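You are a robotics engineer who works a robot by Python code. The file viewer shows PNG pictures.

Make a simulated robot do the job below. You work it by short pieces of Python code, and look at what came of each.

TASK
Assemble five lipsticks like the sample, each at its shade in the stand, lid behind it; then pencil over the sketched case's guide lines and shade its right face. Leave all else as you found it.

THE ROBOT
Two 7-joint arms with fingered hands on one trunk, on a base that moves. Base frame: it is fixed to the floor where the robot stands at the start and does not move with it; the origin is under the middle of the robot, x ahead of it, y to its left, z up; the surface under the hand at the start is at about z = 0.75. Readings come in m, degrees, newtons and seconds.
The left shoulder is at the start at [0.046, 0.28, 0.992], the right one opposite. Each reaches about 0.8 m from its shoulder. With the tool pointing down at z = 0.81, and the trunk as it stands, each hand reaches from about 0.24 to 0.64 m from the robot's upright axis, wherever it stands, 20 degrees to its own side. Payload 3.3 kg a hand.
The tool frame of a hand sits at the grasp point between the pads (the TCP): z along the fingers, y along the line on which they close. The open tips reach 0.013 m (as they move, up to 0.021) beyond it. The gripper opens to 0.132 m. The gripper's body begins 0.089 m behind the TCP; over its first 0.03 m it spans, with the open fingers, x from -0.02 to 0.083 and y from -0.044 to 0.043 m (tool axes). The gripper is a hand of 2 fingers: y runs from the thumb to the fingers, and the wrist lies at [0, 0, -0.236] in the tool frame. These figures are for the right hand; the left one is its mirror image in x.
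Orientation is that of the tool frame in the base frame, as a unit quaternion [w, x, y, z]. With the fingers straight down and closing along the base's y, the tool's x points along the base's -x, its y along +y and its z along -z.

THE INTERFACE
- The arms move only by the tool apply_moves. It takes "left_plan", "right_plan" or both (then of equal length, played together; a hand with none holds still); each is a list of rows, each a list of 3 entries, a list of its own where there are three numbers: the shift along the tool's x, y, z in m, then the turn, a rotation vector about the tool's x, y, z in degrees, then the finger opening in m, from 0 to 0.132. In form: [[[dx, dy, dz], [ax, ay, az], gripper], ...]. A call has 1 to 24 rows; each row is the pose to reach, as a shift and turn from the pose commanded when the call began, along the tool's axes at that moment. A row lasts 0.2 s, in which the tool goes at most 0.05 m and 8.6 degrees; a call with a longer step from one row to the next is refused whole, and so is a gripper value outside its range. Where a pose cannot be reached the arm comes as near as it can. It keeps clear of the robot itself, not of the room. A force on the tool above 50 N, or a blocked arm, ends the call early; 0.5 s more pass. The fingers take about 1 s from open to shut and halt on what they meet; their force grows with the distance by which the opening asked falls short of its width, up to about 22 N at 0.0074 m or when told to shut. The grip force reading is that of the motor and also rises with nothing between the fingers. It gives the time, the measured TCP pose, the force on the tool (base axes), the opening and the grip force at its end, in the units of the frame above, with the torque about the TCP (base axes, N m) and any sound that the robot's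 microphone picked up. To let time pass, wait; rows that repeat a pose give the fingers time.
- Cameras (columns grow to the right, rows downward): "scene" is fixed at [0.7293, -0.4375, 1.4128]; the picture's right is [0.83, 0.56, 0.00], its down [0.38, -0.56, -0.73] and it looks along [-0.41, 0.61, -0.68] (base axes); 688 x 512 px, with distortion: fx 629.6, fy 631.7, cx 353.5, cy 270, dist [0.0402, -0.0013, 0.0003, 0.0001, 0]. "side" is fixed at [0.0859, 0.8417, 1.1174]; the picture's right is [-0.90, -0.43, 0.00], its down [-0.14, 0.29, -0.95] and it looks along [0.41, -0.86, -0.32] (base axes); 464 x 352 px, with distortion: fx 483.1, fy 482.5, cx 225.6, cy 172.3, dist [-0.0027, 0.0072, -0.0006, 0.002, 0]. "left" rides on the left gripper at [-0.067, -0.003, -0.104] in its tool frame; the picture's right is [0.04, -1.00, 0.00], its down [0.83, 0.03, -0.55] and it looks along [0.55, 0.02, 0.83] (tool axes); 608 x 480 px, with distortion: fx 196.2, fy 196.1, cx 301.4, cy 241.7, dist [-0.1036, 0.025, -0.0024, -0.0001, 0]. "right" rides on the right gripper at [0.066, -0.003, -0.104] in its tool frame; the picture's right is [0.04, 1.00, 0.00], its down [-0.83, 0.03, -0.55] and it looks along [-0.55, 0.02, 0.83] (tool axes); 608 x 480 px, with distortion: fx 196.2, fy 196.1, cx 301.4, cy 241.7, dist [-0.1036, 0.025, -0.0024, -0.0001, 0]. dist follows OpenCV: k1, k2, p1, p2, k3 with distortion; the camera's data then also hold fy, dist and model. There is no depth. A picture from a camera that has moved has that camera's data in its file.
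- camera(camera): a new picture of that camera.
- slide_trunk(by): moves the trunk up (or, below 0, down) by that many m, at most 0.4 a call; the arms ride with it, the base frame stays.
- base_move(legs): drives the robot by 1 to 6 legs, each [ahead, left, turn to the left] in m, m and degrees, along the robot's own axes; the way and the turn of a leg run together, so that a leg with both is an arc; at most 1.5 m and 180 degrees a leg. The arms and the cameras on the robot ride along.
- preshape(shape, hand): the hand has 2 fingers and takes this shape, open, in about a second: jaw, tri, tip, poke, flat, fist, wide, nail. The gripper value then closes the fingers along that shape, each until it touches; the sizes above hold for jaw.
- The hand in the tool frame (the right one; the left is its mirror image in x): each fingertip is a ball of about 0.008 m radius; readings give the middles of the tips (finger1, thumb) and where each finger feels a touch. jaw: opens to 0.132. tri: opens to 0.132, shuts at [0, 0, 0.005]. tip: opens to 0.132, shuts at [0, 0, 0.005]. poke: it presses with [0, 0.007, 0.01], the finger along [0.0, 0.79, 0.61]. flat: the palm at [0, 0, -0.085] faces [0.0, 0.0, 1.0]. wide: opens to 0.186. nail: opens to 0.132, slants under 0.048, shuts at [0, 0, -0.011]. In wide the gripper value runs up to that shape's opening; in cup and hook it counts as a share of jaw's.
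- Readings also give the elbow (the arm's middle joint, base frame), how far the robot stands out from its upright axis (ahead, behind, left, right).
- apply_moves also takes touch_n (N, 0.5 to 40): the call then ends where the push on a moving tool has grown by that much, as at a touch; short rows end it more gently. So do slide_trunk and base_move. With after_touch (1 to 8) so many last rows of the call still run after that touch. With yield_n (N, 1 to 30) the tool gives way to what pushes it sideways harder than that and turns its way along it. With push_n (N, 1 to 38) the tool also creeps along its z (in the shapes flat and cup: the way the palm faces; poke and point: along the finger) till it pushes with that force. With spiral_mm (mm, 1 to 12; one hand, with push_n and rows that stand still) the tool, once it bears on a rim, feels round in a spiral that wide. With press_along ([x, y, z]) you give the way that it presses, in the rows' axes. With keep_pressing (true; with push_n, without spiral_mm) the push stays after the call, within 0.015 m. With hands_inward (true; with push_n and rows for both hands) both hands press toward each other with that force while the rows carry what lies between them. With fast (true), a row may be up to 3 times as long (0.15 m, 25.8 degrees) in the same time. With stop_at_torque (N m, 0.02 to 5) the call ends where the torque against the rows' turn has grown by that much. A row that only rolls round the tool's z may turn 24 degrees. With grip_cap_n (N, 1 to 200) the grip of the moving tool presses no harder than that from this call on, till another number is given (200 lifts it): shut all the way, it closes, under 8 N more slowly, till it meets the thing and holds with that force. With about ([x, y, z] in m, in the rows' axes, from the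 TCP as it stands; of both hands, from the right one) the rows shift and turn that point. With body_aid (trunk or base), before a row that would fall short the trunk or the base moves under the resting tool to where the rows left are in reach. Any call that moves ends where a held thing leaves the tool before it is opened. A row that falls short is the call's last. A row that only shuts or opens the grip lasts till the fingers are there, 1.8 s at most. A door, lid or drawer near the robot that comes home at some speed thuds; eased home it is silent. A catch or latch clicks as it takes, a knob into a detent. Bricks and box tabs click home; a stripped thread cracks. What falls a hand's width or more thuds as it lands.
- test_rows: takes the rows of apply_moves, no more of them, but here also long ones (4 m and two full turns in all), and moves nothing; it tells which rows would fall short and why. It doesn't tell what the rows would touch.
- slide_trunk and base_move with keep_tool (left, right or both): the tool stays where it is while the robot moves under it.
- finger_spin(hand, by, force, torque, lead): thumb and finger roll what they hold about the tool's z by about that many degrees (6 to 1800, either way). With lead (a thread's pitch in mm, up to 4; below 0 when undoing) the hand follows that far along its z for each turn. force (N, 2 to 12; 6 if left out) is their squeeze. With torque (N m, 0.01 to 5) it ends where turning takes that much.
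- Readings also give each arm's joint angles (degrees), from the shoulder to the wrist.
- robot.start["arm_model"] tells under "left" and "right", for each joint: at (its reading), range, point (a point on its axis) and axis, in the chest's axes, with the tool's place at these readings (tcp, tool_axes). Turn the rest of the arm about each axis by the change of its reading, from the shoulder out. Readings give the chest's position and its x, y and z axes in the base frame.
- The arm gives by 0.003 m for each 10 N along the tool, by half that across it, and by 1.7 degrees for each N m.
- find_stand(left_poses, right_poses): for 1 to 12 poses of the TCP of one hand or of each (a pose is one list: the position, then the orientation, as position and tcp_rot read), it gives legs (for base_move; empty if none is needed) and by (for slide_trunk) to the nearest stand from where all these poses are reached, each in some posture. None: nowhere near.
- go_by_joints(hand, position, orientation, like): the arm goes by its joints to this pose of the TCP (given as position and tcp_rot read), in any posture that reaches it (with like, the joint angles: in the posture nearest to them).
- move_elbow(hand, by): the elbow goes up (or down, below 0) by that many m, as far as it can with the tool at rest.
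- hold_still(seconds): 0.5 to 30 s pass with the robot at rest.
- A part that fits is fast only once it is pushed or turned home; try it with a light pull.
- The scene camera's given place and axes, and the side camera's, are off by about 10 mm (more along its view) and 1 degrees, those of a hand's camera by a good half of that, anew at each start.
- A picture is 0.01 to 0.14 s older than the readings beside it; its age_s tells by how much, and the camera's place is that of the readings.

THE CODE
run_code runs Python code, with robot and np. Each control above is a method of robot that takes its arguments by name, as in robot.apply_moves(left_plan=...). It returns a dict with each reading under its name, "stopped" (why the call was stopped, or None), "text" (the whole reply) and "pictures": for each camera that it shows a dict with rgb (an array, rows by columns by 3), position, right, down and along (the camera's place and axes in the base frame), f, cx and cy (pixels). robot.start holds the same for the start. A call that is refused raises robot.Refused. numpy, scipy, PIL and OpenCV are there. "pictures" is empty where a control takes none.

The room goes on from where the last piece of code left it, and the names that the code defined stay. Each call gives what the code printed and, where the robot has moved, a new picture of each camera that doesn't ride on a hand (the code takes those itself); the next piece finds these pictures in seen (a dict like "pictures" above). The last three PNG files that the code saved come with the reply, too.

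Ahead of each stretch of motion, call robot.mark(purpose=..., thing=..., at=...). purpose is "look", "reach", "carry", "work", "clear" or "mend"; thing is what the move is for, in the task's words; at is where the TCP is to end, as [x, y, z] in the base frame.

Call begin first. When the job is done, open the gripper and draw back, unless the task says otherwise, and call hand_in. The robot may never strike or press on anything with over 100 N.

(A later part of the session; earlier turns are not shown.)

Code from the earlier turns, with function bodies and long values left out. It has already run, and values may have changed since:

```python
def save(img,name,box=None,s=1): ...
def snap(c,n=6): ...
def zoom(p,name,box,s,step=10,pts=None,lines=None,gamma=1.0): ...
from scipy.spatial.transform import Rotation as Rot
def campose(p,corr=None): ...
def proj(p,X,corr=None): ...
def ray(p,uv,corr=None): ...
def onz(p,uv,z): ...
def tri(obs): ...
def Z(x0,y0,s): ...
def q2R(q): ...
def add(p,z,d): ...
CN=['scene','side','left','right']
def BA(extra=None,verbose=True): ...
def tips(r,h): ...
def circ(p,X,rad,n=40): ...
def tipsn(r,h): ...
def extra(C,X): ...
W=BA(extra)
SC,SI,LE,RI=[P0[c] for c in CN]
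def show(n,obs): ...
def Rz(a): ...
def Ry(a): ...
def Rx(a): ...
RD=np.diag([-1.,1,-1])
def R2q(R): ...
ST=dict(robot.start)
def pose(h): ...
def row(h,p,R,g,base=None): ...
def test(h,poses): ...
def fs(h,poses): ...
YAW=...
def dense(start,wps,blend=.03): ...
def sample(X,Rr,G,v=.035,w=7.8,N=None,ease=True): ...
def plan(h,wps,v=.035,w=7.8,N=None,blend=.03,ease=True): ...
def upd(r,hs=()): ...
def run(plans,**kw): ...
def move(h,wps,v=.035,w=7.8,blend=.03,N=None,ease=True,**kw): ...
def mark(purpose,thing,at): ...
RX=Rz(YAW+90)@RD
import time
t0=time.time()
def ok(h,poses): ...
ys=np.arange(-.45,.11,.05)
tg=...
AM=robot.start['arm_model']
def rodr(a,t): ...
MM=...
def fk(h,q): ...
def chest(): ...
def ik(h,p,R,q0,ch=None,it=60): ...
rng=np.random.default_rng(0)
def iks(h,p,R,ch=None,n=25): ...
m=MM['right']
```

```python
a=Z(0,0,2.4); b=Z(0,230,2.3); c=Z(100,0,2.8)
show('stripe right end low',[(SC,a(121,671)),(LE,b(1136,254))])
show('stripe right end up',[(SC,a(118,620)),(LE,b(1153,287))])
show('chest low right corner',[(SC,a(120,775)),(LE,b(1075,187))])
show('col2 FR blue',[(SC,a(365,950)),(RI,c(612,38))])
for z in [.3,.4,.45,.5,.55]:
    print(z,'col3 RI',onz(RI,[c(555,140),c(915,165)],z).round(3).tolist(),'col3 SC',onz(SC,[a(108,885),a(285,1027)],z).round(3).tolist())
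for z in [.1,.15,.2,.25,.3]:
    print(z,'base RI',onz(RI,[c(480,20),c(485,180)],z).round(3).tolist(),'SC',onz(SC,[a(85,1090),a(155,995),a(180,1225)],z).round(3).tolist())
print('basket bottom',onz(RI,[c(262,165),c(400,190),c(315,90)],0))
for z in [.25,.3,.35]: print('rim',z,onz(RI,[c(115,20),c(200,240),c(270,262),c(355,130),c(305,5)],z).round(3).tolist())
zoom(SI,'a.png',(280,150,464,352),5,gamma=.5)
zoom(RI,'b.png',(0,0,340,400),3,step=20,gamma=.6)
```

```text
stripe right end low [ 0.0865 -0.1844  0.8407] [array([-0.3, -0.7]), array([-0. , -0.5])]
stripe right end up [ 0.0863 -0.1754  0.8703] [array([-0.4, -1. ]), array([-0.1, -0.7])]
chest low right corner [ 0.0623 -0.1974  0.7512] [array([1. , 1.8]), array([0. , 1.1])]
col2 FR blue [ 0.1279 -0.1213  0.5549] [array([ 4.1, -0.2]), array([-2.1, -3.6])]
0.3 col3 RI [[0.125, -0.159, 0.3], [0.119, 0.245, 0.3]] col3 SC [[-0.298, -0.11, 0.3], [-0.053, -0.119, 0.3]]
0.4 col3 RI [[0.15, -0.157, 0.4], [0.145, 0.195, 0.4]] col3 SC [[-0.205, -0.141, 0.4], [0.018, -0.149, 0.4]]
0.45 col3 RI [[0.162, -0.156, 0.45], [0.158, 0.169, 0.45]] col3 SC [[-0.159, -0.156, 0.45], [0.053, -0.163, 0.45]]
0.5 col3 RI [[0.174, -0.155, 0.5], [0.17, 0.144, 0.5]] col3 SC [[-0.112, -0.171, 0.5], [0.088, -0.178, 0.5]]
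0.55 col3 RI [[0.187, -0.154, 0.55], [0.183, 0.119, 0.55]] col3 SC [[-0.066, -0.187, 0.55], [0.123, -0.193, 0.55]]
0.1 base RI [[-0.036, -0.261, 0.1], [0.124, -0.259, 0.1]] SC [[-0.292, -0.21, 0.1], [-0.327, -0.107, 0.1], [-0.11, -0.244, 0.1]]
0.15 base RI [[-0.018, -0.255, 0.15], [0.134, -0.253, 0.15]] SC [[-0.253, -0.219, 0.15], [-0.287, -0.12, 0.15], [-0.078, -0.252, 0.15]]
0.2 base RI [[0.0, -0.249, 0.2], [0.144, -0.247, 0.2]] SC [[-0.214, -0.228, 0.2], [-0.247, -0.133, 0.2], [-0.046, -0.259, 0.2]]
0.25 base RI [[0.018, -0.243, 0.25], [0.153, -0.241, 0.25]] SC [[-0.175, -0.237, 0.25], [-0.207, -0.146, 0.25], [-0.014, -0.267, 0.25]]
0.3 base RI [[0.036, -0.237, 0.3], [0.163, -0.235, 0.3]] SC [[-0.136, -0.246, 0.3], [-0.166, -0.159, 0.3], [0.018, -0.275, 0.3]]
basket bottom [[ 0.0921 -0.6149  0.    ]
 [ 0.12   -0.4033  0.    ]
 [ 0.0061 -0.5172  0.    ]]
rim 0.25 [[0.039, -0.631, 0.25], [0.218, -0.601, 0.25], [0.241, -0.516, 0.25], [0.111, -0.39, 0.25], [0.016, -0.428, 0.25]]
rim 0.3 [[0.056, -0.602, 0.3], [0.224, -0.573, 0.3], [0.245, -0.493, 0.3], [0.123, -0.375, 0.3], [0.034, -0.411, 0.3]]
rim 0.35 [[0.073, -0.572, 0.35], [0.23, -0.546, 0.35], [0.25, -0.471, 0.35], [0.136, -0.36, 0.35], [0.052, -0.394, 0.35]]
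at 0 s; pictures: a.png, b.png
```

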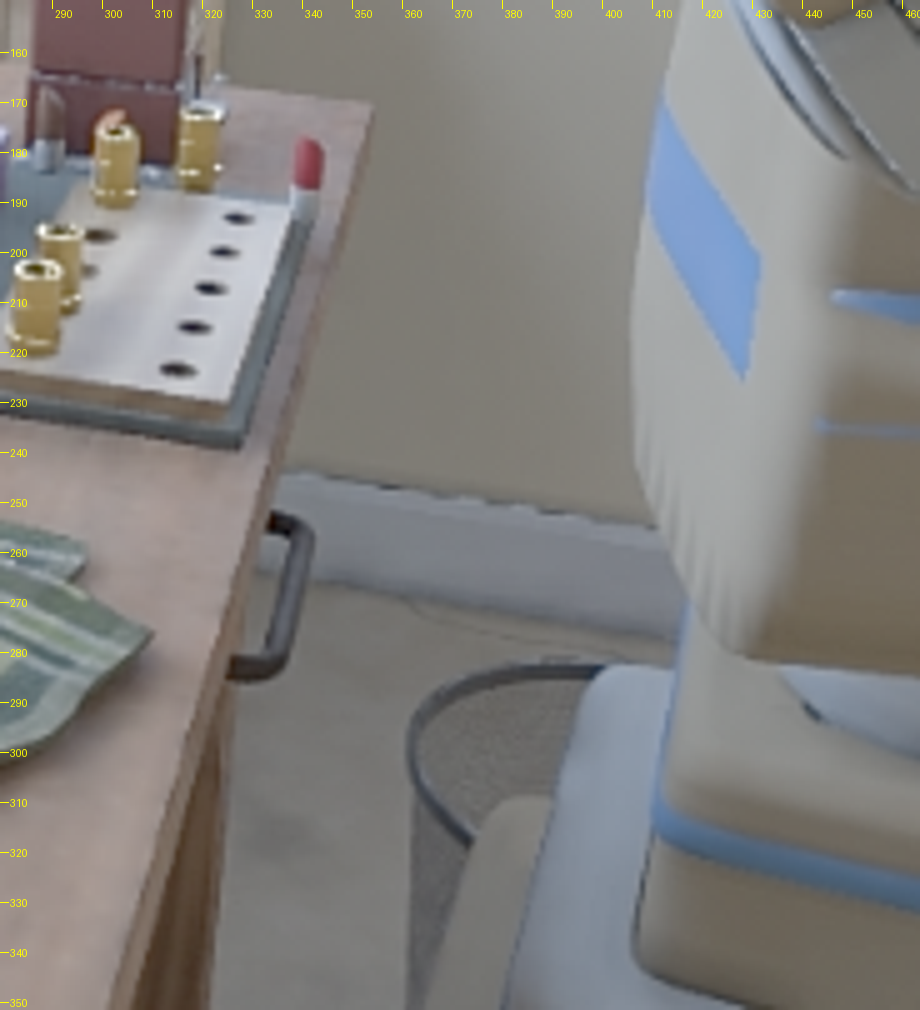

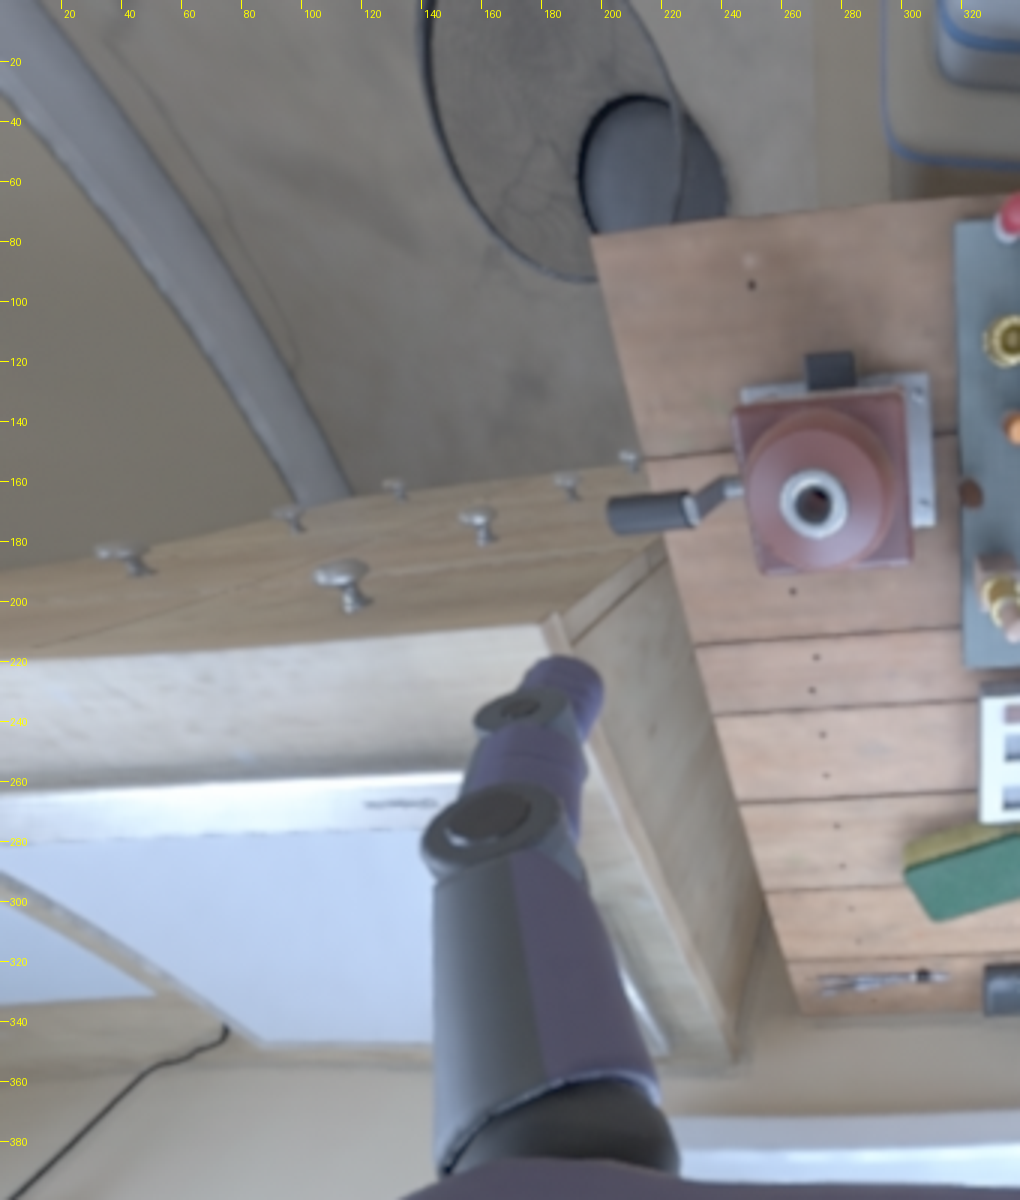

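```python
d=Z(280,150,5)
for z in [.68,.70,.72]: print('handle',z,onz(SI,[d(300,520),d(270,668),d(235,668)],z).round(3).tolist())
t,dd=ray(SI,[d(222,720),d(208,1000),d(135,1000)]); print('leg',[(t+k*((-.26-t[1])/k[1])).round(3) for k in dd],[(t+k*((0.0-t[1])/k[1])).round(3) for k in dd])
print('stool',onz(SC,[(286,132),(302,97)],0))
def tiltR(az,tilt,cam_up=True):
    # tool z leans toward azimuth az by tilt; right-hand camera (+x) on the upper (az) side if cam_up
    R=Rz(az)@Ry(-tilt)@(Rz(180)@RD if cam_up else RD); return R
TG={}
for k in ['cpurple','cpink','lorange','lred','Fred','Fbrown','Bred','Bbrown','s0','s4','sT']:
    for z in [.785,.89]: TG[k+str(z)]=(np.r_[W[k][:2],z],RX)
TG['redb']=(np.array([.26,-.1,.783]),RX); TG['redbH']=(np.array([.26,-.1,.87]),RX)
TG['brownb']=(np.array([.373,-.108,.783]),Rz(YAW-90)@RD)
TG['farsl']=(np.array([.609,.151,.785]),tiltR(10,15,False))
TG['plid']=(np.array([.733,.198,.765]),tiltR(2,40))
TG['pbul']=(np.array([.396,.152,.763]),tiltR(-76,45))
TG['pencil']=(np.array([.42,.33,.765]),tiltR(63,50))
TG['draw']=(np.array([.41,.35,.79]),tiltR(63,0))
def margin(h,q): rg=MM[h]['rg']; return np.minimum(q-rg[:,0],rg[:,1]-q)
def best(h,p,R,ch,seeds):
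    b=None
    for s in seeds:
        q,e,el=ik(h,p,R,s,ch,it=40)
        if e<1e-3:
            mg=margin(h,q)[[0,1,2,3,5,6]].min()
            if b is None or mg>b[0]: b=(mg,q,el)
    return b
seeds=[[100,30,-110,90,-70,0,0],[70,50,-90,100,-70,-20,0],[120,20,-120,60,-70,20,0],[60,10,-40,70,-60,-80,-90],[100,30,-110,90,-70,0,-120],[100,30,-110,90,-70,0,120]]
for bx,by,th,up in [(0,.25,30,.16),(0,.32,30,.16),(0,.32,30,.22),(0,.32,40,.2)]:
    ch=(np.array([bx,by,.992+up]),Rz(th)); print('---',bx,by,th,up)
    for k,(p,R) in TG.items():
        b=best('right',p,R,ch,seeds)
        print(f'{k:14s}',None if b is None else (round(b[0]),b[1].round(0),b[2].round(2)))
```

```text
0., 123., -80., -10., -23.]), array([ 0.36, -0.12,  1.13]))
lred0.89       (6, array([ 143.,   75., -141.,  131.,  -84.,   10.,  -16.]), array([ 0.35, -0.12,  1.21]))
Fred0.785      (45, array([ 80.,  66., -91.,  99., -81.,  -6., -34.]), array([ 0.4 , -0.06,  1.13]))
Fred0.89       (28, array([ 119.,   65., -119.,  106.,  -84.,   11.,  -28.]), array([ 0.4 , -0.07,  1.21]))
Fbrown0.785    (57, array([ 77.,  83., -90.,  84., -77.,  -0., -66.]), array([ 0.35, -0.13,  1.14]))
Fbrown0.89     None
Bred0.785      (55, array([ 82.,  60., -92.,  84., -80.,  -3., -43.]), array([ 0.42, -0.04,  1.13]))
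Bred0.89       (30, array([ 114.,   59., -117.,   91.,  -84.,   12.,  -37.]), array([ 0.41, -0.04,  1.21]))
Bbrown0.785    (54, array([ 80.,  75., -93.,  68., -78.,   2., -73.]), array([ 0.38, -0.1 ,  1.13]))
Bbrown0.89     (7, array([ 131.,   72., -140.,   74.,  -84.,   14.,  -69.]), array([ 0.37, -0.1 ,  1.21]))
s00.785        None
s00.89         None
s40.785        (8, array([ 102.,  118., -115.,  136.,  -84.,  -14.,  -48.]), array([ 0.2 , -0.2 ,  1.12]))
s40.89         None
sT0.785        (11, array([  98.,  128., -110.,  133.,  -83.,  -13.,  -62.]), array([ 0.14, -0.21,  1.12]))
sT0.89         (2, array([ 67., 132., -71., 142., -79.,  10., -53.]), array([ 0.13, -0.2 ,  1.23]))
redb           (5, array([  61.,  129., -108.,  139.,  -47.,  -16.,  -66.]), array([ 0.15, -0.2 ,  1.22]))
redbH          None
brownb         (26, array([ 103.,  117., -113.,  118.,  -83.,  -10.,  115.]), array([ 0.2 , -0.2 ,  1.12]))
farsl          (59, array([ 74.,  57., -81.,  85., -73., -19.,  44.]), array([ 0.42, -0.03,  1.11]))
plid           (29, array([  83.,   42., -118.,   68.,  -35.,  -27., -127.]), array([0.44, 0.05, 1.11]))
pbul           (8, array([  90.,    1., -139.,   99.,  -84.,   10.,   20.]), array([0.4 , 0.24, 1.13]))
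pencil         (19, array([  48.,   62., -102.,  125.,   12.,  -38.,  152.]), array([ 0.38, -0.07,  1.04]))
draw           (35, array([  95.,   19., -112.,   98.,  -69.,    2., -135.]), array([0.44, 0.16, 1.17]))
--- 0 0.32 30 0.22
cpurple0.785   (26, array([  83.,  100., -119.,  118.,  -57.,  -15.,  -53.]), array([ 0.28, -0.18,  1.2 ]))
cpurple0.89    (14, array([ 83., 107., -90., 130., -84.,  -2., -44.]), array([ 0.25, -0.19,  1.22]))
cpink0.785     (15, array([ 64.,  71., -95., 129., -71., -25., -12.]), array([ 0.38, -0.09,  1.16]))
cpink0.89      (0, array([ 111.,   72., -121.,  144.,  -78.,   -5.,    3.]), array([ 0.38, -0.09,  1.24]))
lorange0.785   (38, array([ 63.,  91., -96., 106., -58.,  -8., -54.]), array([ 0.32, -0.16,  1.2 ]))
lorange0.89    (29, array([ 77.,  98., -83., 115., -84.,  -1., -49.]), array([ 0.29, -0.17,  1.22]))
lred0.785      (29, array([ 66.,  75., -94., 115., -68., -16., -30.]), array([ 0.37, -0.11,  1.17]))
lred0.89       (17, array([ 100.,   80., -106.,  127.,  -84.,   -2.,  -19.]), array([ 0.36, -0.12,  1.22]))
Fred0.785      (52, array([ 72.,  63., -94.,  92., -70.,  -9., -38.]), array([ 0.41, -0.05,  1.16]))
Fred0.89       (41, array([  94.,   67., -100.,  103.,  -84.,    0.,  -30.]), array([ 0.4 , -0.07,  1.22]))
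Fbrown0.785    (52, array([ 68.,  79., -95.,  79., -63.,   1., -66.]), array([ 0.36, -0.12,  1.18]))
Fbrown0.89     (36, array([ 105.,   85., -111.,   87.,  -84.,    2.,  -64.]), array([ 0.34, -0.14,  1.22]))
Bred0.785      (52, array([ 74.,  57., -95.,  78., -70.,  -4., -46.]), array([ 0.42, -0.03,  1.16]))
Bred0.89       (48, array([ 93.,  61., -99.,  87., -84.,   2., -40.]), array([ 0.42, -0.04,  1.22]))
Bbrown0.785    (50, array([ 71.,  71., -97.,  62., -66.,   5., -73.]), array([ 0.39, -0.09,  1.17]))
Bbrown0.89     (44, array([  96.,   76., -103.,   71.,  -84.,    4.,  -72.]), array([ 0.38, -0.1 ,  1.22]))
s00.785        (4, array([  85.,   65., -132.,  140.,  -58.,  -34.,   -2.]), array([ 0.4 , -0.07,  1.18]))
s00.89         None
s40.785        (17, array([  89.,  109., -127.,  127.,  -57.,  -22.,  -55.]), array([ 0.23, -0.2 ,  1.2 ]))
s40.89         (3, array([ 75., 117., -88., 141., -78.,  -4., -43.]), array([ 0.2 , -0.2 ,  1.24]))
sT0.785        (20, array([  91.,  121., -127.,  124.,  -59.,  -20.,  -68.]), array([ 0.17, -0.21,  1.19]))
sT0.89         (6, array([ 85., 128., -94., 138., -83.,  -4., -56.]), array([ 0.14, -0.21,  1.22]))
redb           (15, array([  92.,  131., -130.,  129.,  -59.,  -24.,  -75.]), array([ 0.12, -0.2 ,  1.19]))
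redbH          (2, array([  63.,  134., -101.,  142.,  -56.,  -11.,  -63.]), array([ 0.13, -0.2 ,  1.29]))
brownb         (31, array([ 48., 105., -97., 113., -41.,  -8., 118.]), array([ 0.27, -0.18,  1.24]))
farsl          (64, array([ 66.,  55., -83.,  79., -63., -21.,  38.]), array([ 0.42, -0.02,  1.14]))
plid           (28, array([  74.,   36., -119.,   56.,  -27.,  -24., -128.]), array([0.43, 0.07, 1.13]))
pbul           (8, array([  78.,   -0., -139.,   84.,  -84.,    4.,   14.]), array([0.39, 0.24, 1.13]))
pencil         (24, array([  41.,   55., -104.,  112.,   20.,  -31.,  148.]), array([ 0.37, -0.05,  1.07]))
draw           (31, array([  87.,   17., -116.,   91.,  -63.,   -3., -139.]), array([0.43, 0.17, 1.19]))
--- 0 0.32 40 0.2
cpurple0.785   (21, array([  98.,  126., -121.,  123.,  -72.,  -17.,  -61.]), array([ 0.24, -0.17,  1.16]))
cpurple0.89    (9, array([ 81., 129., -87., 135., -84.,   1., -50.]), array([ 0.23, -0.17,  1.22]))
cpink0.785     (4, array([  86.,   86., -123.,  140.,  -64.,  -28.,   -9.]), array([ 0.41, -0.08,  1.17]))
cpink0.89      None
lorange0.785   (29, array([  58.,  109., -100.,  115.,  -49.,   -6.,  -54.]), array([ 0.33, -0.14,  1.22]))
lorange0.89    (21, array([ 76., 118., -83., 123., -82.,   3., -51.]), array([ 0.28, -0.16,  1.22]))
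lred0.785      (18, array([  92.,   94., -122.,  126.,  -65.,  -18.,  -28.]), array([ 0.38, -0.11,  1.18]))
lred0.89       (5, array([ 61., 101., -65., 139., -84.,   1., -17.]), array([ 0.36, -0.12,  1.22]))
Fred0.785      (37, array([ 69.,  82., -92., 107., -69.,  -9., -33.]), array([ 0.42, -0.06,  1.17]))
Fred0.89       (26, array([-22., 103.,  10., 118., -74.,   6., -24.]), array([ 0.41, -0.07,  1.25]))
Fbrown0.785    (48, array([ 62.,  99., -95.,  91., -57.,   3., -63.]), array([ 0.37, -0.12,  1.2 ]))
Fbrown0.89     (42, array([ 70., 105., -77.,  97., -84.,   4., -64.]), array([ 0.34, -0.13,  1.22]))
Bred0.785      (50, array([ 71.,  77., -92.,  94., -70.,  -6., -40.]), array([ 0.44, -0.04,  1.16]))
Bred0.89       (23, array([ 119.,   79., -124.,  103.,  -84.,    4.,  -34.]), array([ 0.43, -0.05,  1.22]))
Bbrown0.785    (53, array([ 64.,  91., -94.,  78., -62.,   6., -68.]), array([ 0.39, -0.1 ,  1.18]))
Bbrown0.89     (49, array([ 51.,  98., -58.,  83., -84.,   6., -69.]), array([ 0.38, -0.11,  1.21]))
s00.785        None
s00.89         None
s40.785        (12, array([  54.,  121., -117.,  132.,  -31.,  -19.,  -61.]), array([ 0.27, -0.16,  1.26]))
s40.89         (0, array([ 62., 141., -90., 144., -62.,  -1., -53.]), array([ 0.18, -0.16,  1.29]))
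sT0.785        (16, array([  54.,  128., -125.,  128.,  -25.,  -14.,  -72.]), array([ 0.24, -0.16,  1.27]))
sT0.89         (0, array([  45.,  147., -100.,  139.,  -39.,    1.,  -68.]), array([ 0.18, -0.13,  1.35]))
redb           (11, array([  54.,  131., -136.,  131.,  -15.,  -17.,  -81.]), array([ 0.23, -0.16,  1.28]))
redbH          (0, array([  39.,  147., -117.,  141.,  -23.,   -6.,  -78.]), array([ 0.19, -0.12,  1.36]))
brownb         (26, array([  49.,  120., -112.,  118.,  -29.,   -5.,  114.]), array([ 0.29, -0.15,  1.26]))
farsl          (48, array([ 63.,  74., -83.,  96., -62., -20.,  48.]), array([ 0.44, -0.03,  1.15]))
plid           (26, array([  78.,   57., -121.,   78.,  -27.,  -33., -124.]), array([0.47, 0.05, 1.14]))
pbul           (10, array([  81.,   12., -137.,  103.,  -84.,    2.,   28.]), array([0.44, 0.26, 1.13]))
pencil         (21, array([  37.,   65., -111.,  123.,   38.,  -35.,  141.]), array([ 0.42, -0.03,  1.07]))
draw           (39, array([  74.,   35.,  -91.,  105.,  -84.,  -15., -133.]), array([0.47, 0.16, 1.12]))
at 0 s; pictures: none, as the robot has not moved
```

```python
for z in [.66,.68,.70,.72]: print('handle',z,onz(SI,[d(300,520),d(280,668),d(235,668)],z).round(3).tolist())
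t,dd=ray(SI,[d(222,720),d(208,1000),d(135,1000)]); print('leg',[(t+k*((-.26-t[1])/k[1])).round(3) for k in dd],[(t+k*((0.1-t[1])/k[1])).round(3) for k in dd])
print('stool',onz(SC,[(286,132),(302,97)],0))
print('lamp',onz(SC,[(671,125)],.76))
for bx,by,th,up in [(0,.31,28,.24),(-.01,.31,28,.24)]:
    ch=(np.array([bx,by,.992+up]),Rz(th)); print('---',bx,by,th,up)
    out=[]
    for k,(p,R) in TG.items():
        b=best('right',p,R,ch,seeds)
        out.append(f"{k}:{None if b is None else (round(b[0]),round(b[1][3]))}")
    print(' '.join(out))
zoom(SI,'a.png',(0,0,464,352),2.5,step=20,gamma=.6)
```

```text
handle 0.66 [[0.236, -0.022, 0.66], [0.218, 0.089, 0.66], [0.232, 0.096, 0.66]]
handle 0.68 [[0.229, 0.016, 0.68], [0.212, 0.122, 0.68], [0.226, 0.129, 0.68]]
handle 0.7 [[0.222, 0.054, 0.7], [0.206, 0.155, 0.7], [0.219, 0.161, 0.7]]
handle 0.72 [[0.216, 0.092, 0.72], [0.2, 0.188, 0.72], [0.212, 0.194, 0.72]]
leg [array([ 0.308, -0.26 ,  0.411]), array([ 0.302, -0.26 ,  0.236]), array([ 0.342, -0.26 ,  0.222])] [array([0.234, 0.1  , 0.641]), array([0.23 , 0.1  , 0.523]), array([0.257, 0.1  , 0.514])]
stool [[-0.8232  1.3334  0.    ]
 [-0.9553  1.6126  0.    ]]
lamp [0.6155 0.8337 0.76  ]
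--- 0 0.31 28 0.24
cpurple0.785:(29, 115) cpurple0.89:(16, 128) cpink0.785:(21, 123) cpink0.89:(5, 139) lorange0.785:(42, 102) lorange0.89:(31, 113) lred0.785:(34, 110) lred0.89:(21, 123) Fred0.785:(52, 86) Fred0.89:(46, 98) Fbrown0.785:(50, 75) Fbrown0.89:(58, 84) Bred0.785:(50, 71) Bred0.89:(54, 82) Bbrown0.785:(48, 57) Bbrown0.89:(55, 67) s00.785:(10, 134) s00.89:None s40.785:(20, 124) s40.89:(4, 140) sT0.785:(21, 123) sT0.89:(6, 138) redb:(16, 128) redbH:(2, 142) brownb:(33, 111) farsl:(64, 71) plid:(28, 44) pbul:(7, 73) pencil:(23, 106) draw:(29, 83)
--- -0.01 0.31 28 0.24
cpurple0.785:(31, 113) cpurple0.89:(19, 125) cpink0.785:(23, 121) cpink0.89:(7, 137) lorange0.785:(44, 100) lorange0.89:(33, 111) lred0.785:(37, 107) lred0.89:(24, 120) Fred0.785:(51, 83) Fred0.89:(50, 94) Fbrown0.785:(50, 71) Fbrown0.89:(57, 80) Bred0.785:(50, 66) Bred0.89:(54, 78) Bbrown0.785:(47, 51) Bbrown0.89:(53, 62) s00.785:(12, 132) s00.89:None s40.785:(21, 123) s40.89:(6, 138) sT0.785:(22, 122) sT0.89:(8, 136) redb:(17, 127) redbH:(4, 140) brownb:(35, 109) farsl:(64, 67) plid:(29, 37) pbul:(7, 70) pencil:(22, 104) draw:(27, 80)
at 0 s; pictures: a.png
```

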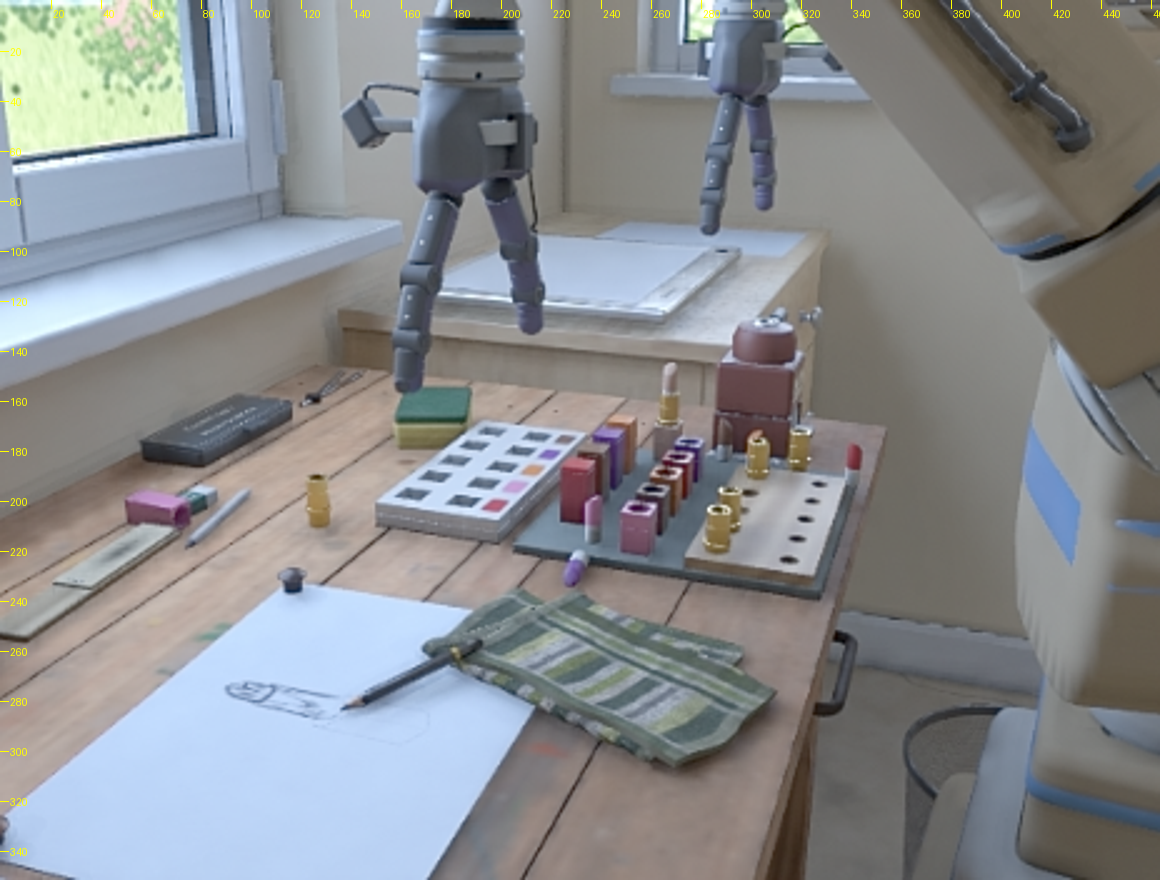

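```python
mark('reach','lipstick cases on the tray',pose('right')[0])
r=upd(robot.slide_trunk(by=.24,keep_tool='right'),['left','right'])
print(r['text'])
def snaps(cs,n=6):
    out={}
    for c in cs:
        p=snap(c,n); p['st']=dict(ST); out[c]=p
    return out
P1=snaps(CN)
save(P1['left']['rgb'],'l.png',None,2)
```

```text
[left] t=4.2 p=[0.4331 0.2189 1.1714] F=[0.6, -0.8, -1.1] w=0.1319 gf=0.0 j=[141.4, 8.5, -131.3, 72.4, -80.8, 55.8, -130.5] stop=None
[right] t=4.2 p=[ 0.3836 -0.143   0.9658] F=[0.0, -0.6, 0.5] w=0.1318 gf=0.0 j=[116.8, 12.3, -118.1, 101.7, -63.4, 20.3, 87.9] stop=None
time: 4.2
left_position: [0.4331, 0.2189, 1.1714]
left_tcp_rot: [-0.001, 0.001, 1.0, -0.001]
left_contact_force: [0.6, -0.8, -1.1]
left_ft_torque: [-0.02, -0.01, -0.01]
left_gripper_width: 0.1319
left_gripper_force: 0.0
left_shape: jaw
left_fingertips: [[0.0004, 0.0736, 0.005], [0.0007, -0.0749, 0.0053]]
left_joint angles: [141.4, 8.5, -131.3, 72.4, -80.8, 55.8, -130.5]
left_elbow: [0.2266, 0.3034, 1.4428]
right_position: [0.3836, -0.143, 0.9658]
right_tcp_rot: [-0.001, 0.0, 1.0, -0.001]
right_contact_force: [0.0, -0.6, 0.5]
right_ft_torque: [0.0, 0.0, -0.01]
right_gripper_width: 0.1318
right_gripper_force: 0.0
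right_shape: jaw
right_fingertips: [[-0.0006, 0.0742, 0.0045], [0.0, -0.0736, 0.0049]]
right_joint angles: [116.8, 12.3, -118.1, 101.7, -63.4, 20.3, 87.9]
right_elbow: [0.2911, -0.319, 1.3449]
trunk travel left (down, up): [-0.515, 0.246]
robot x, y, heading: [0.0002, -0.001, -0.1]
stands out: [0.524, 0.28, 0.377, 0.379]
chest position: [0.0092, -0.0003, 1.2323]
chest axes: [[0.9998, 0.0, -0.021], [0.0, 1.0, -0.0001], [0.021, 0.0001, 0.9998]]
at 4 s; pictures: scene, side, l.png
```

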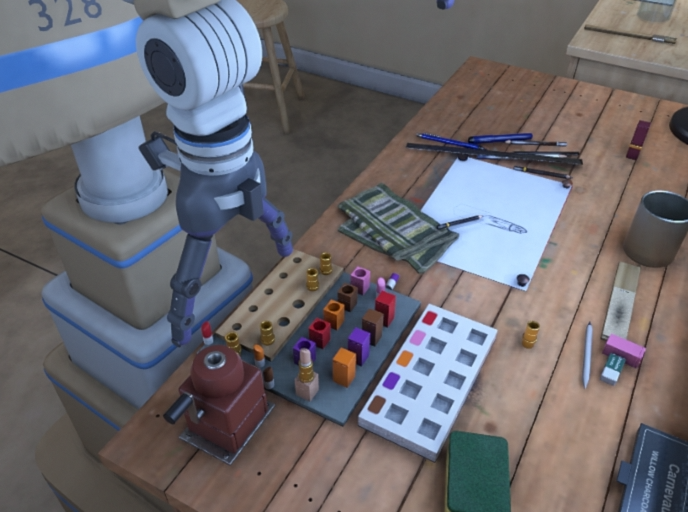

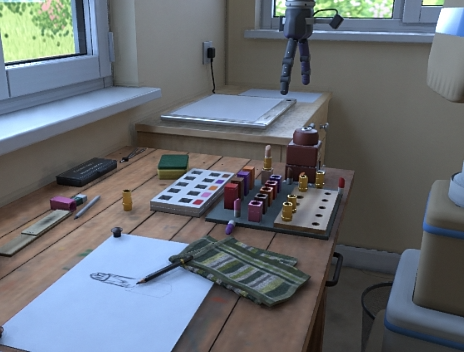

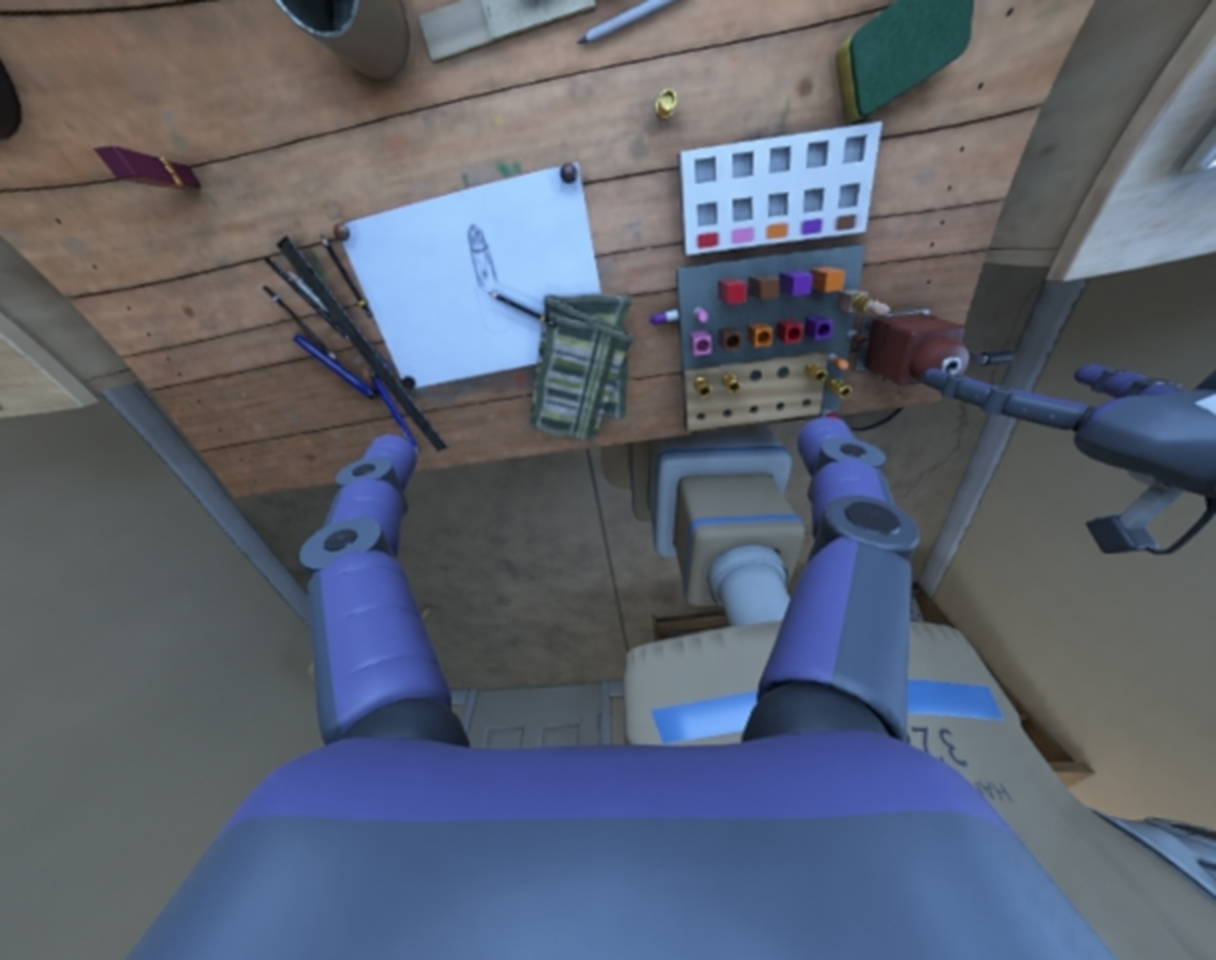

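```python
def rel(p,R,b):
    M=Rz(-b[2]); return M@(np.array(p)-[b[0],b[1],0]),M@R
for b in [(-.005,.31,27)]:
    for k in ['cpink0.785','cpink0.89','Bred0.785','Bbrown0.785','Bbrown0.89','s00.785','redb','redbH','sT0.785','brownb','farsl','plid','pbul','pencil','draw']:
        p,R=rel(*TG[k],b); print(k,test('right',[(p,R)]).split('\n')[0][:260])
    p,R=rel(np.r_[W['s0'][:2],.85],RX,b); print('s0 .85',test('right',[(p,R)]).split('\n')[0][:260])
```

```text
cpink0.785 every row is in reach
cpink0.89 every row is in reach
Bred0.785 every row is in reach
Bbrown0.785 every row is in reach
Bbrown0.89 every row is in reach
s00.785 every row is in reach
redb right hand would fall short: row 1 (row 1: joint 3, 4 at its end (1 is at the shoulder); short by 0.257 m and 34.0 degrees; another posture of the arm reaches the last pose; with body_aid the robot looks for a place from which the rows are in reach)
redbH right hand would fall short: row 1 (row 1: joint 4 at its end (1 is at the shoulder); short by 0.287 m and 41.0 degrees; another posture of the arm reaches the last pose; with body_aid the robot looks for a place from which the rows are in reach)
sT0.785 every row is in reach
brownb every row is in reach
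farsl every row is in reach
plid every row is in reach
pbul every row is in reach
pencil every row is in reach
draw right hand would fall short: row 1 (row 1: joint 5, 7 at its end (1 is at the shoulder); short by 0.047 m and 40.0 degrees; another posture of the arm reaches the last pose; with body_aid the robot looks for a place from which the rows are in reach)
s0 .85 right hand would fall short: row 1 (row 1: joint 3, 4 at its end (1 is at the shoulder); short by 0.045 m and 11.0 degrees; the last pose is in reach with the trunk moved by 0.05 m; with body_aid the robot looks for a place from which the rows are in reach)
at 4 s; pictures: scene, side
```

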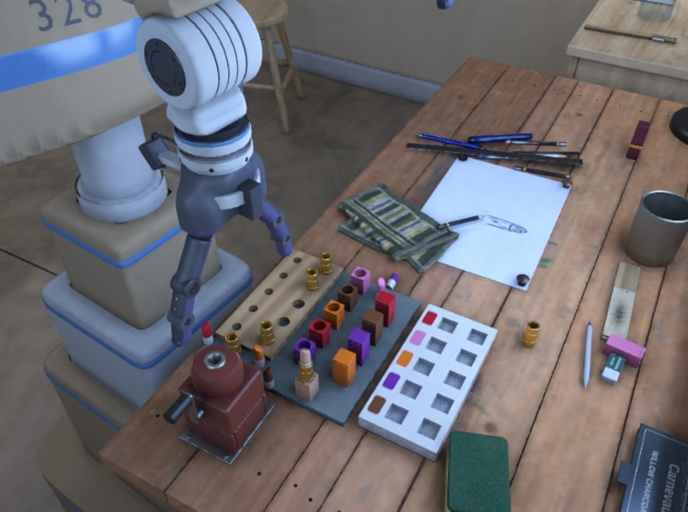

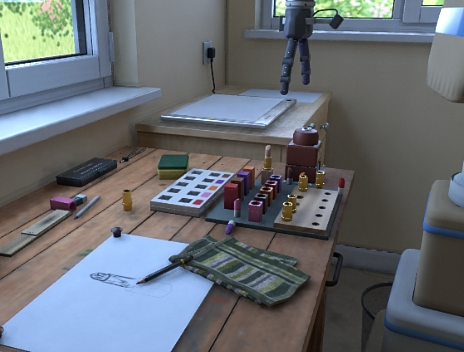

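```python
mark('reach','lipstick cases on the tray',pose('right')[0])
r=upd(robot.base_move(legs=[[.06,.3266,23]],keep_tool='right'),['left','right'])
print(r['text'])
```

```text
[left] t=8.7 p=[0.3826 0.5032 1.1727] F=[0.2, -0.4, -0.2] w=0.1319 gf=0.1 j=[141.0, 8.6, -131.1, 72.6, -80.6, 55.4, -130.2] stop=None
[right] t=8.7 p=[ 0.3842 -0.148   0.9673] F=[0.2, -0.1, 0.3] w=0.1318 gf=0.1 j=[135.9, 68.9, -135.0, 128.1, -79.3, 10.1, 67.7] stop=None
   >> cut short: leg 1
time: 8.7
left_position: [0.3826, 0.5032, 1.1727]
left_tcp_rot: [-0.001, -0.118, 0.993, 0.0]
left_contact_force: [0.2, -0.4, -0.2]
left_ft_torque: [0.01, 0.03, -0.04]
left_gripper_width: 0.1319
left_gripper_force: 0.1
left_shape: jaw
left_fingertips: [[0.0004, 0.0736, 0.005], [0.0007, -0.0749, 0.0053]]
left_joint angles: [141.0, 8.6, -131.1, 72.6, -80.6, 55.4, -130.2]
left_elbow: [0.1625, 0.538, 1.4428]
right_position: [0.3842, -0.148, 0.9673]
right_tcp_rot: [0.0, 0.001, 1.0, -0.001]
right_contact_force: [0.2, -0.1, 0.3]
right_ft_torque: [-0.01, -0.01, -0.03]
right_gripper_width: 0.1318
right_gripper_force: 0.1
right_shape: jaw
right_fingertips: [[-0.0006, 0.0742, 0.0045], [0.0, -0.0736, 0.0049]]
right_joint angles: [135.9, 68.9, -135.0, 128.1, -79.3, 10.1, 67.7]
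right_elbow: [0.2615, -0.3072, 1.3102]
trunk travel left (down, up): [-0.515, 0.246]
robot x, y, heading: [0.0141, 0.1885, 13.3]
stands out: [0.523, 0.304, 0.375, 0.619]
chest position: [0.0204, 0.1919, 1.2333]
chest axes: [[0.9722, 0.2332, -0.0196], [-0.2332, 0.9724, 0.0016], [0.0194, 0.003, 0.9998]]
cut short: leg 1
at 9 s; pictures: scene, side
```

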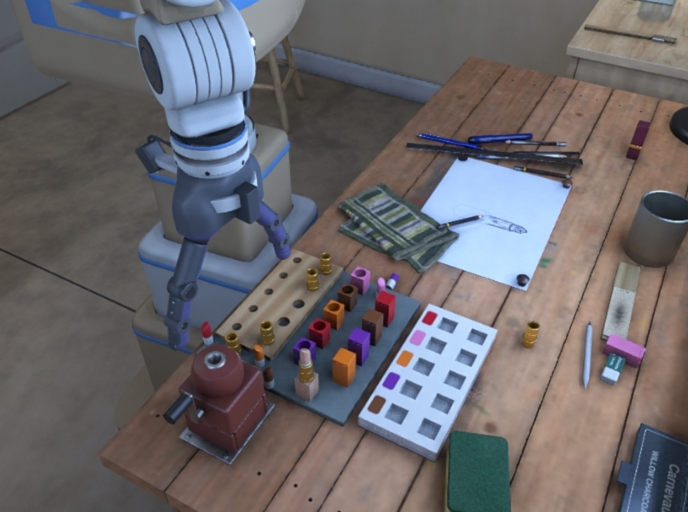

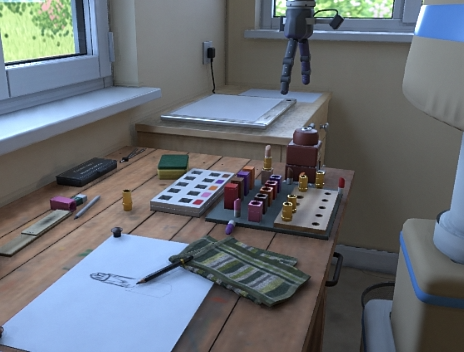

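```python
mark('reach','lipstick cases on the tray',[.416,.06,.967])
r=upd(robot.base_move(legs=[[.026,.139,9.7]]),['left','right'])
print(r['text'])
P2=snaps(CN)
save(P2['right']['rgb'],'r.png',None,2)
save(P2['left']['rgb'],'l.png',None,2)
```

```text
[left] t=10.4 p=[0.3034 0.706  1.1714] F=[0.5, 0.1, -0.3] w=0.1319 gf=0.1 j=[141.0, 8.8, -131.1, 72.6, -80.5, 55.4, -130.3] stop=None
[right] t=10.4 p=[0.4167 0.0622 0.9686] F=[-0.8, 0.8, 0.7] w=0.1318 gf=0.1 j=[135.9, 68.8, -134.9, 128.2, -79.2, 10.1, 67.8] stop=None
time: 10.4
left_position: [0.3034, 0.706, 1.1714]
left_tcp_rot: [-0.001, -0.202, 0.979, 0.0]
left_contact_force: [0.5, 0.1, -0.3]
left_ft_torque: [-0.02, 0.03, -0.01]
left_gripper_width: 0.1319
left_gripper_force: 0.1
left_shape: jaw
left_fingertips: [[0.0004, 0.0736, 0.005], [0.0007, -0.0749, 0.0053]]
left_joint angles: [141.0, 8.8, -131.1, 72.6, -80.5, 55.4, -130.3]
left_elbow: [0.0805, 0.7017, 1.4473]
right_position: [0.4167, 0.0622, 0.9686]
right_tcp_rot: [0.001, -0.086, 0.996, -0.002]
right_contact_force: [-0.8, 0.8, 0.7]
right_ft_torque: [0.0, -0.02, 0.01]
right_gripper_width: 0.1318
right_gripper_force: 0.1
right_shape: jaw
right_fingertips: [[-0.0006, 0.0742, 0.0045], [0.0, -0.0736, 0.0049]]
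right_joint angles: [135.9, 68.8, -134.9, 128.2, -79.2, 10.1, 67.8]
right_elbow: [0.3235, -0.1164, 1.3058]
trunk travel left (down, up): [-0.515, 0.246]
robot x, y, heading: [-0.0066, 0.3322, 23.0]
stands out: [0.524, 0.296, 0.377, 0.617]
chest position: [0.0008, 0.3358, 1.2336]
chest axes: [[0.918, 0.3961, -0.0199], [-0.3962, 0.9182, 0.0004], [0.0185, 0.0075, 0.9998]]
at 10 s; pictures: scene, side, r.png, l.png
```

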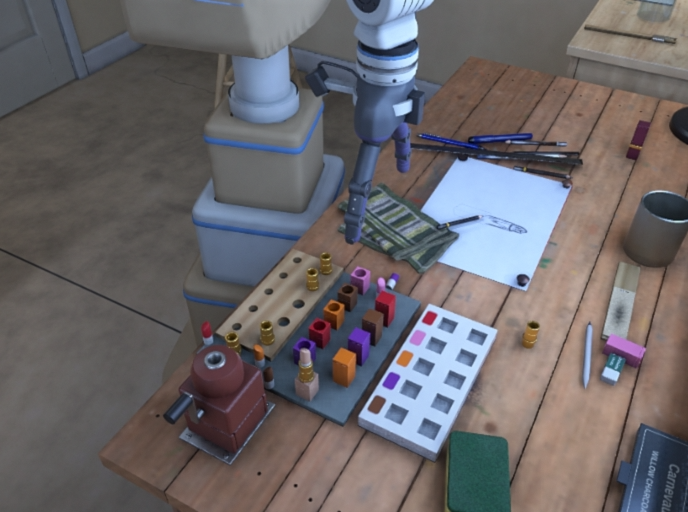

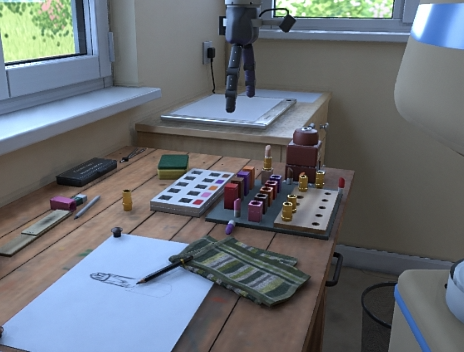

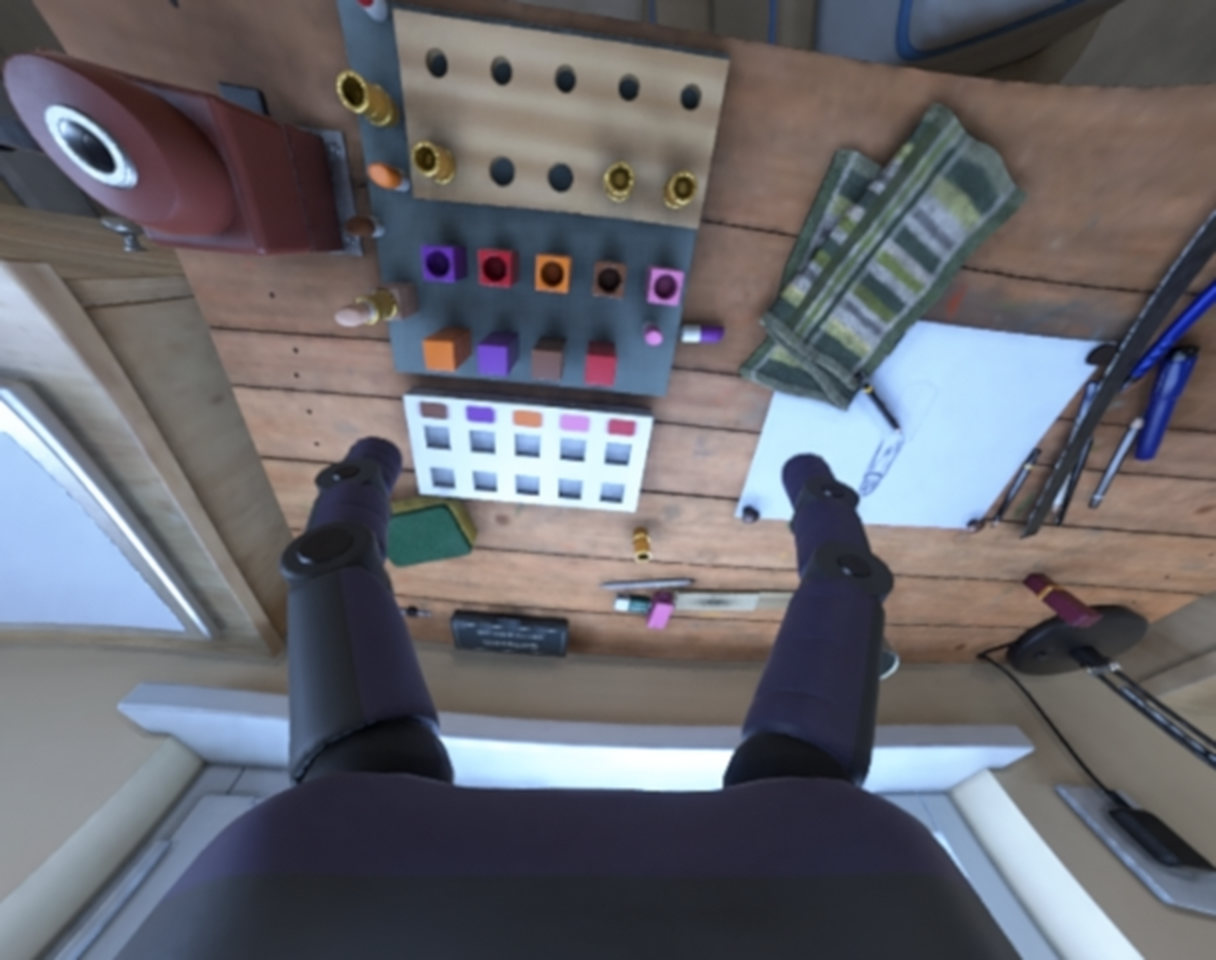

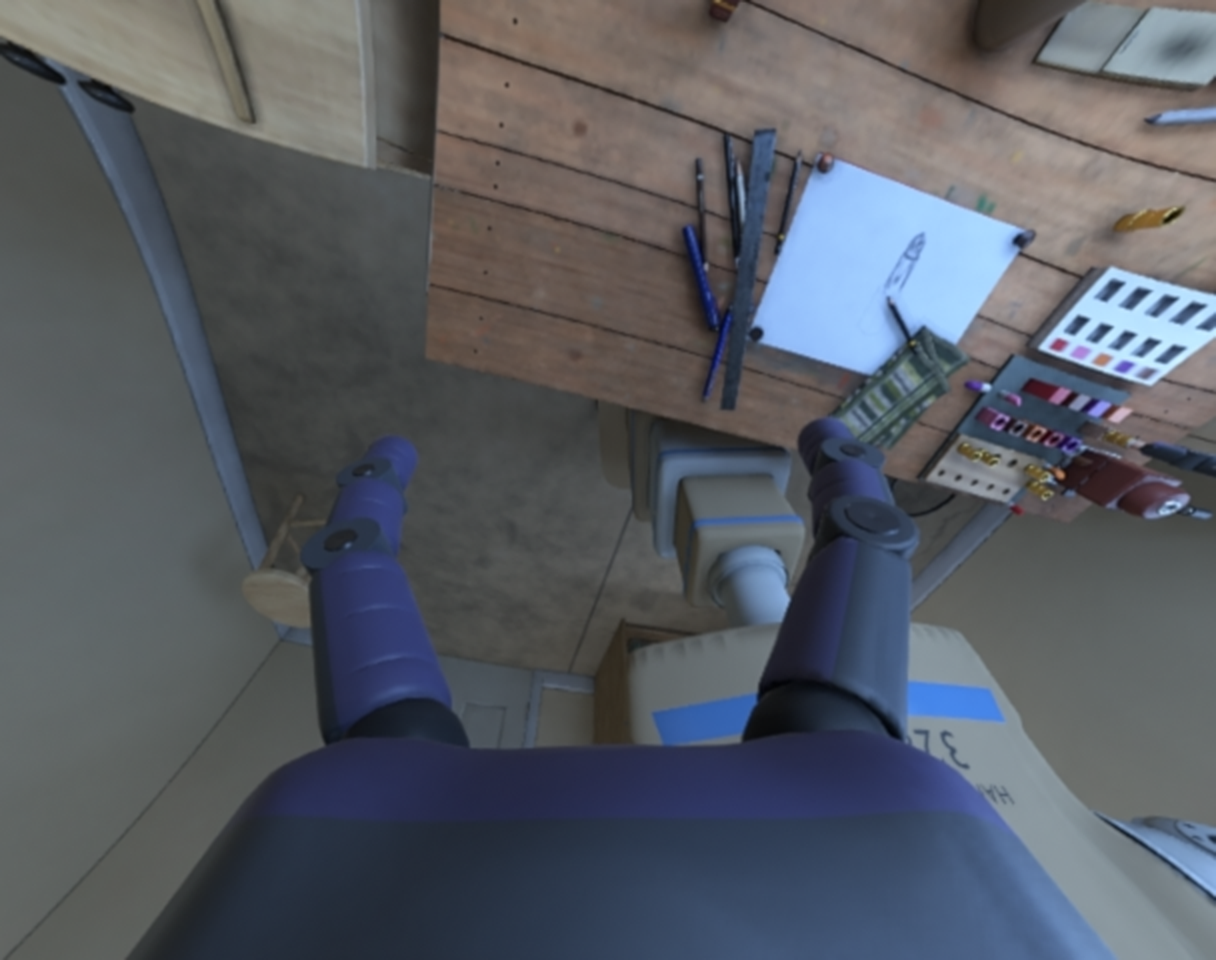

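```python
def at(k,z): return np.r_[W[k][:2],z]
tgt=at('cbrown',.825)
pl=plan('right',[(tgt+[0,0,.035],Rz(-12)@RX,.045),(tgt,RX,.034)])
print(len(pl),test('right',[q[:2] for q in pl]).split('\n')[0])
mark('reach','brown case',at('cbrown',.784))
r=run({'right':pl})
print(r['text'],tgt)
P3=snaps(['scene','side','right'])
save(P3['right']['rgb'],'r.png',None,2)
zoom(P3['scene'],'a.png',(240,100,480,340),4.5,gamma=.7)
zoom(P3['side'],'b.png',(170,50,370,250),5,gamma=.6)
```

```text
13 every row is in reach
[right] t=14.2 p=[0.3706 0.0626 0.8266] F=[0.7, 0.1, 0.8] w=0.0346 gf=0.0 j=[95.2, 71.8, -124.0, 127.5, -64.2, -16.8, -21.3] stop=None
time: 14.2
left_position: [0.3038, 0.7046, 1.1713]
left_tcp_rot: [-0.001, -0.202, 0.979, 0.001]
left_contact_force: [0.4, 0.5, 0.5]
left_ft_torque: [-0.03, 0.01, 0.02]
left_gripper_width: 0.1319
left_gripper_force: 0.1
left_shape: jaw
left_fingertips: [[0.0004, 0.0736, 0.005], [0.0007, -0.0749, 0.0053]]
left_joint angles: [141.5, 8.1, -132.0, 71.7, -80.7, 56.5, -131.2]
left_elbow: [0.079, 0.6935, 1.4433]
right_position: [0.3706, 0.0626, 0.8266]
right_tcp_rot: [-0.002, 0.743, -0.669, -0.002]
right_contact_force: [0.7, 0.1, 0.8]
right_ft_torque: [-0.01, 0.0, -0.02]
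right_gripper_width: 0.0346
right_gripper_force: 0.0
right_shape: jaw
right_fingertips: [[0.0002, 0.0252, 0.0054], [-0.0001, -0.0251, 0.0039]]
right_joint angles: [95.2, 71.8, -124.0, 127.5, -64.2, -16.8, -21.3]
right_elbow: [0.3358, -0.1163, 1.225]
right joints allow a turn about the tool's z of: [190.0, -150.0]
trunk travel left (down, up): [-0.515, 0.246]
robot x, y, heading: [-0.0065, 0.3318, 23.0]
stands out: [0.524, 0.296, 0.373, 0.621]
chest position: [0.0013, 0.3338, 1.2297]
chest axes: [[0.9182, 0.3957, -0.0204], [-0.3957, 0.9184, 0.0013], [0.0193, 0.0069, 0.9998]] [0.3733 0.061  0.825 ]
at 14 s; pictures: scene, side, r.png, a.png, b.png
```

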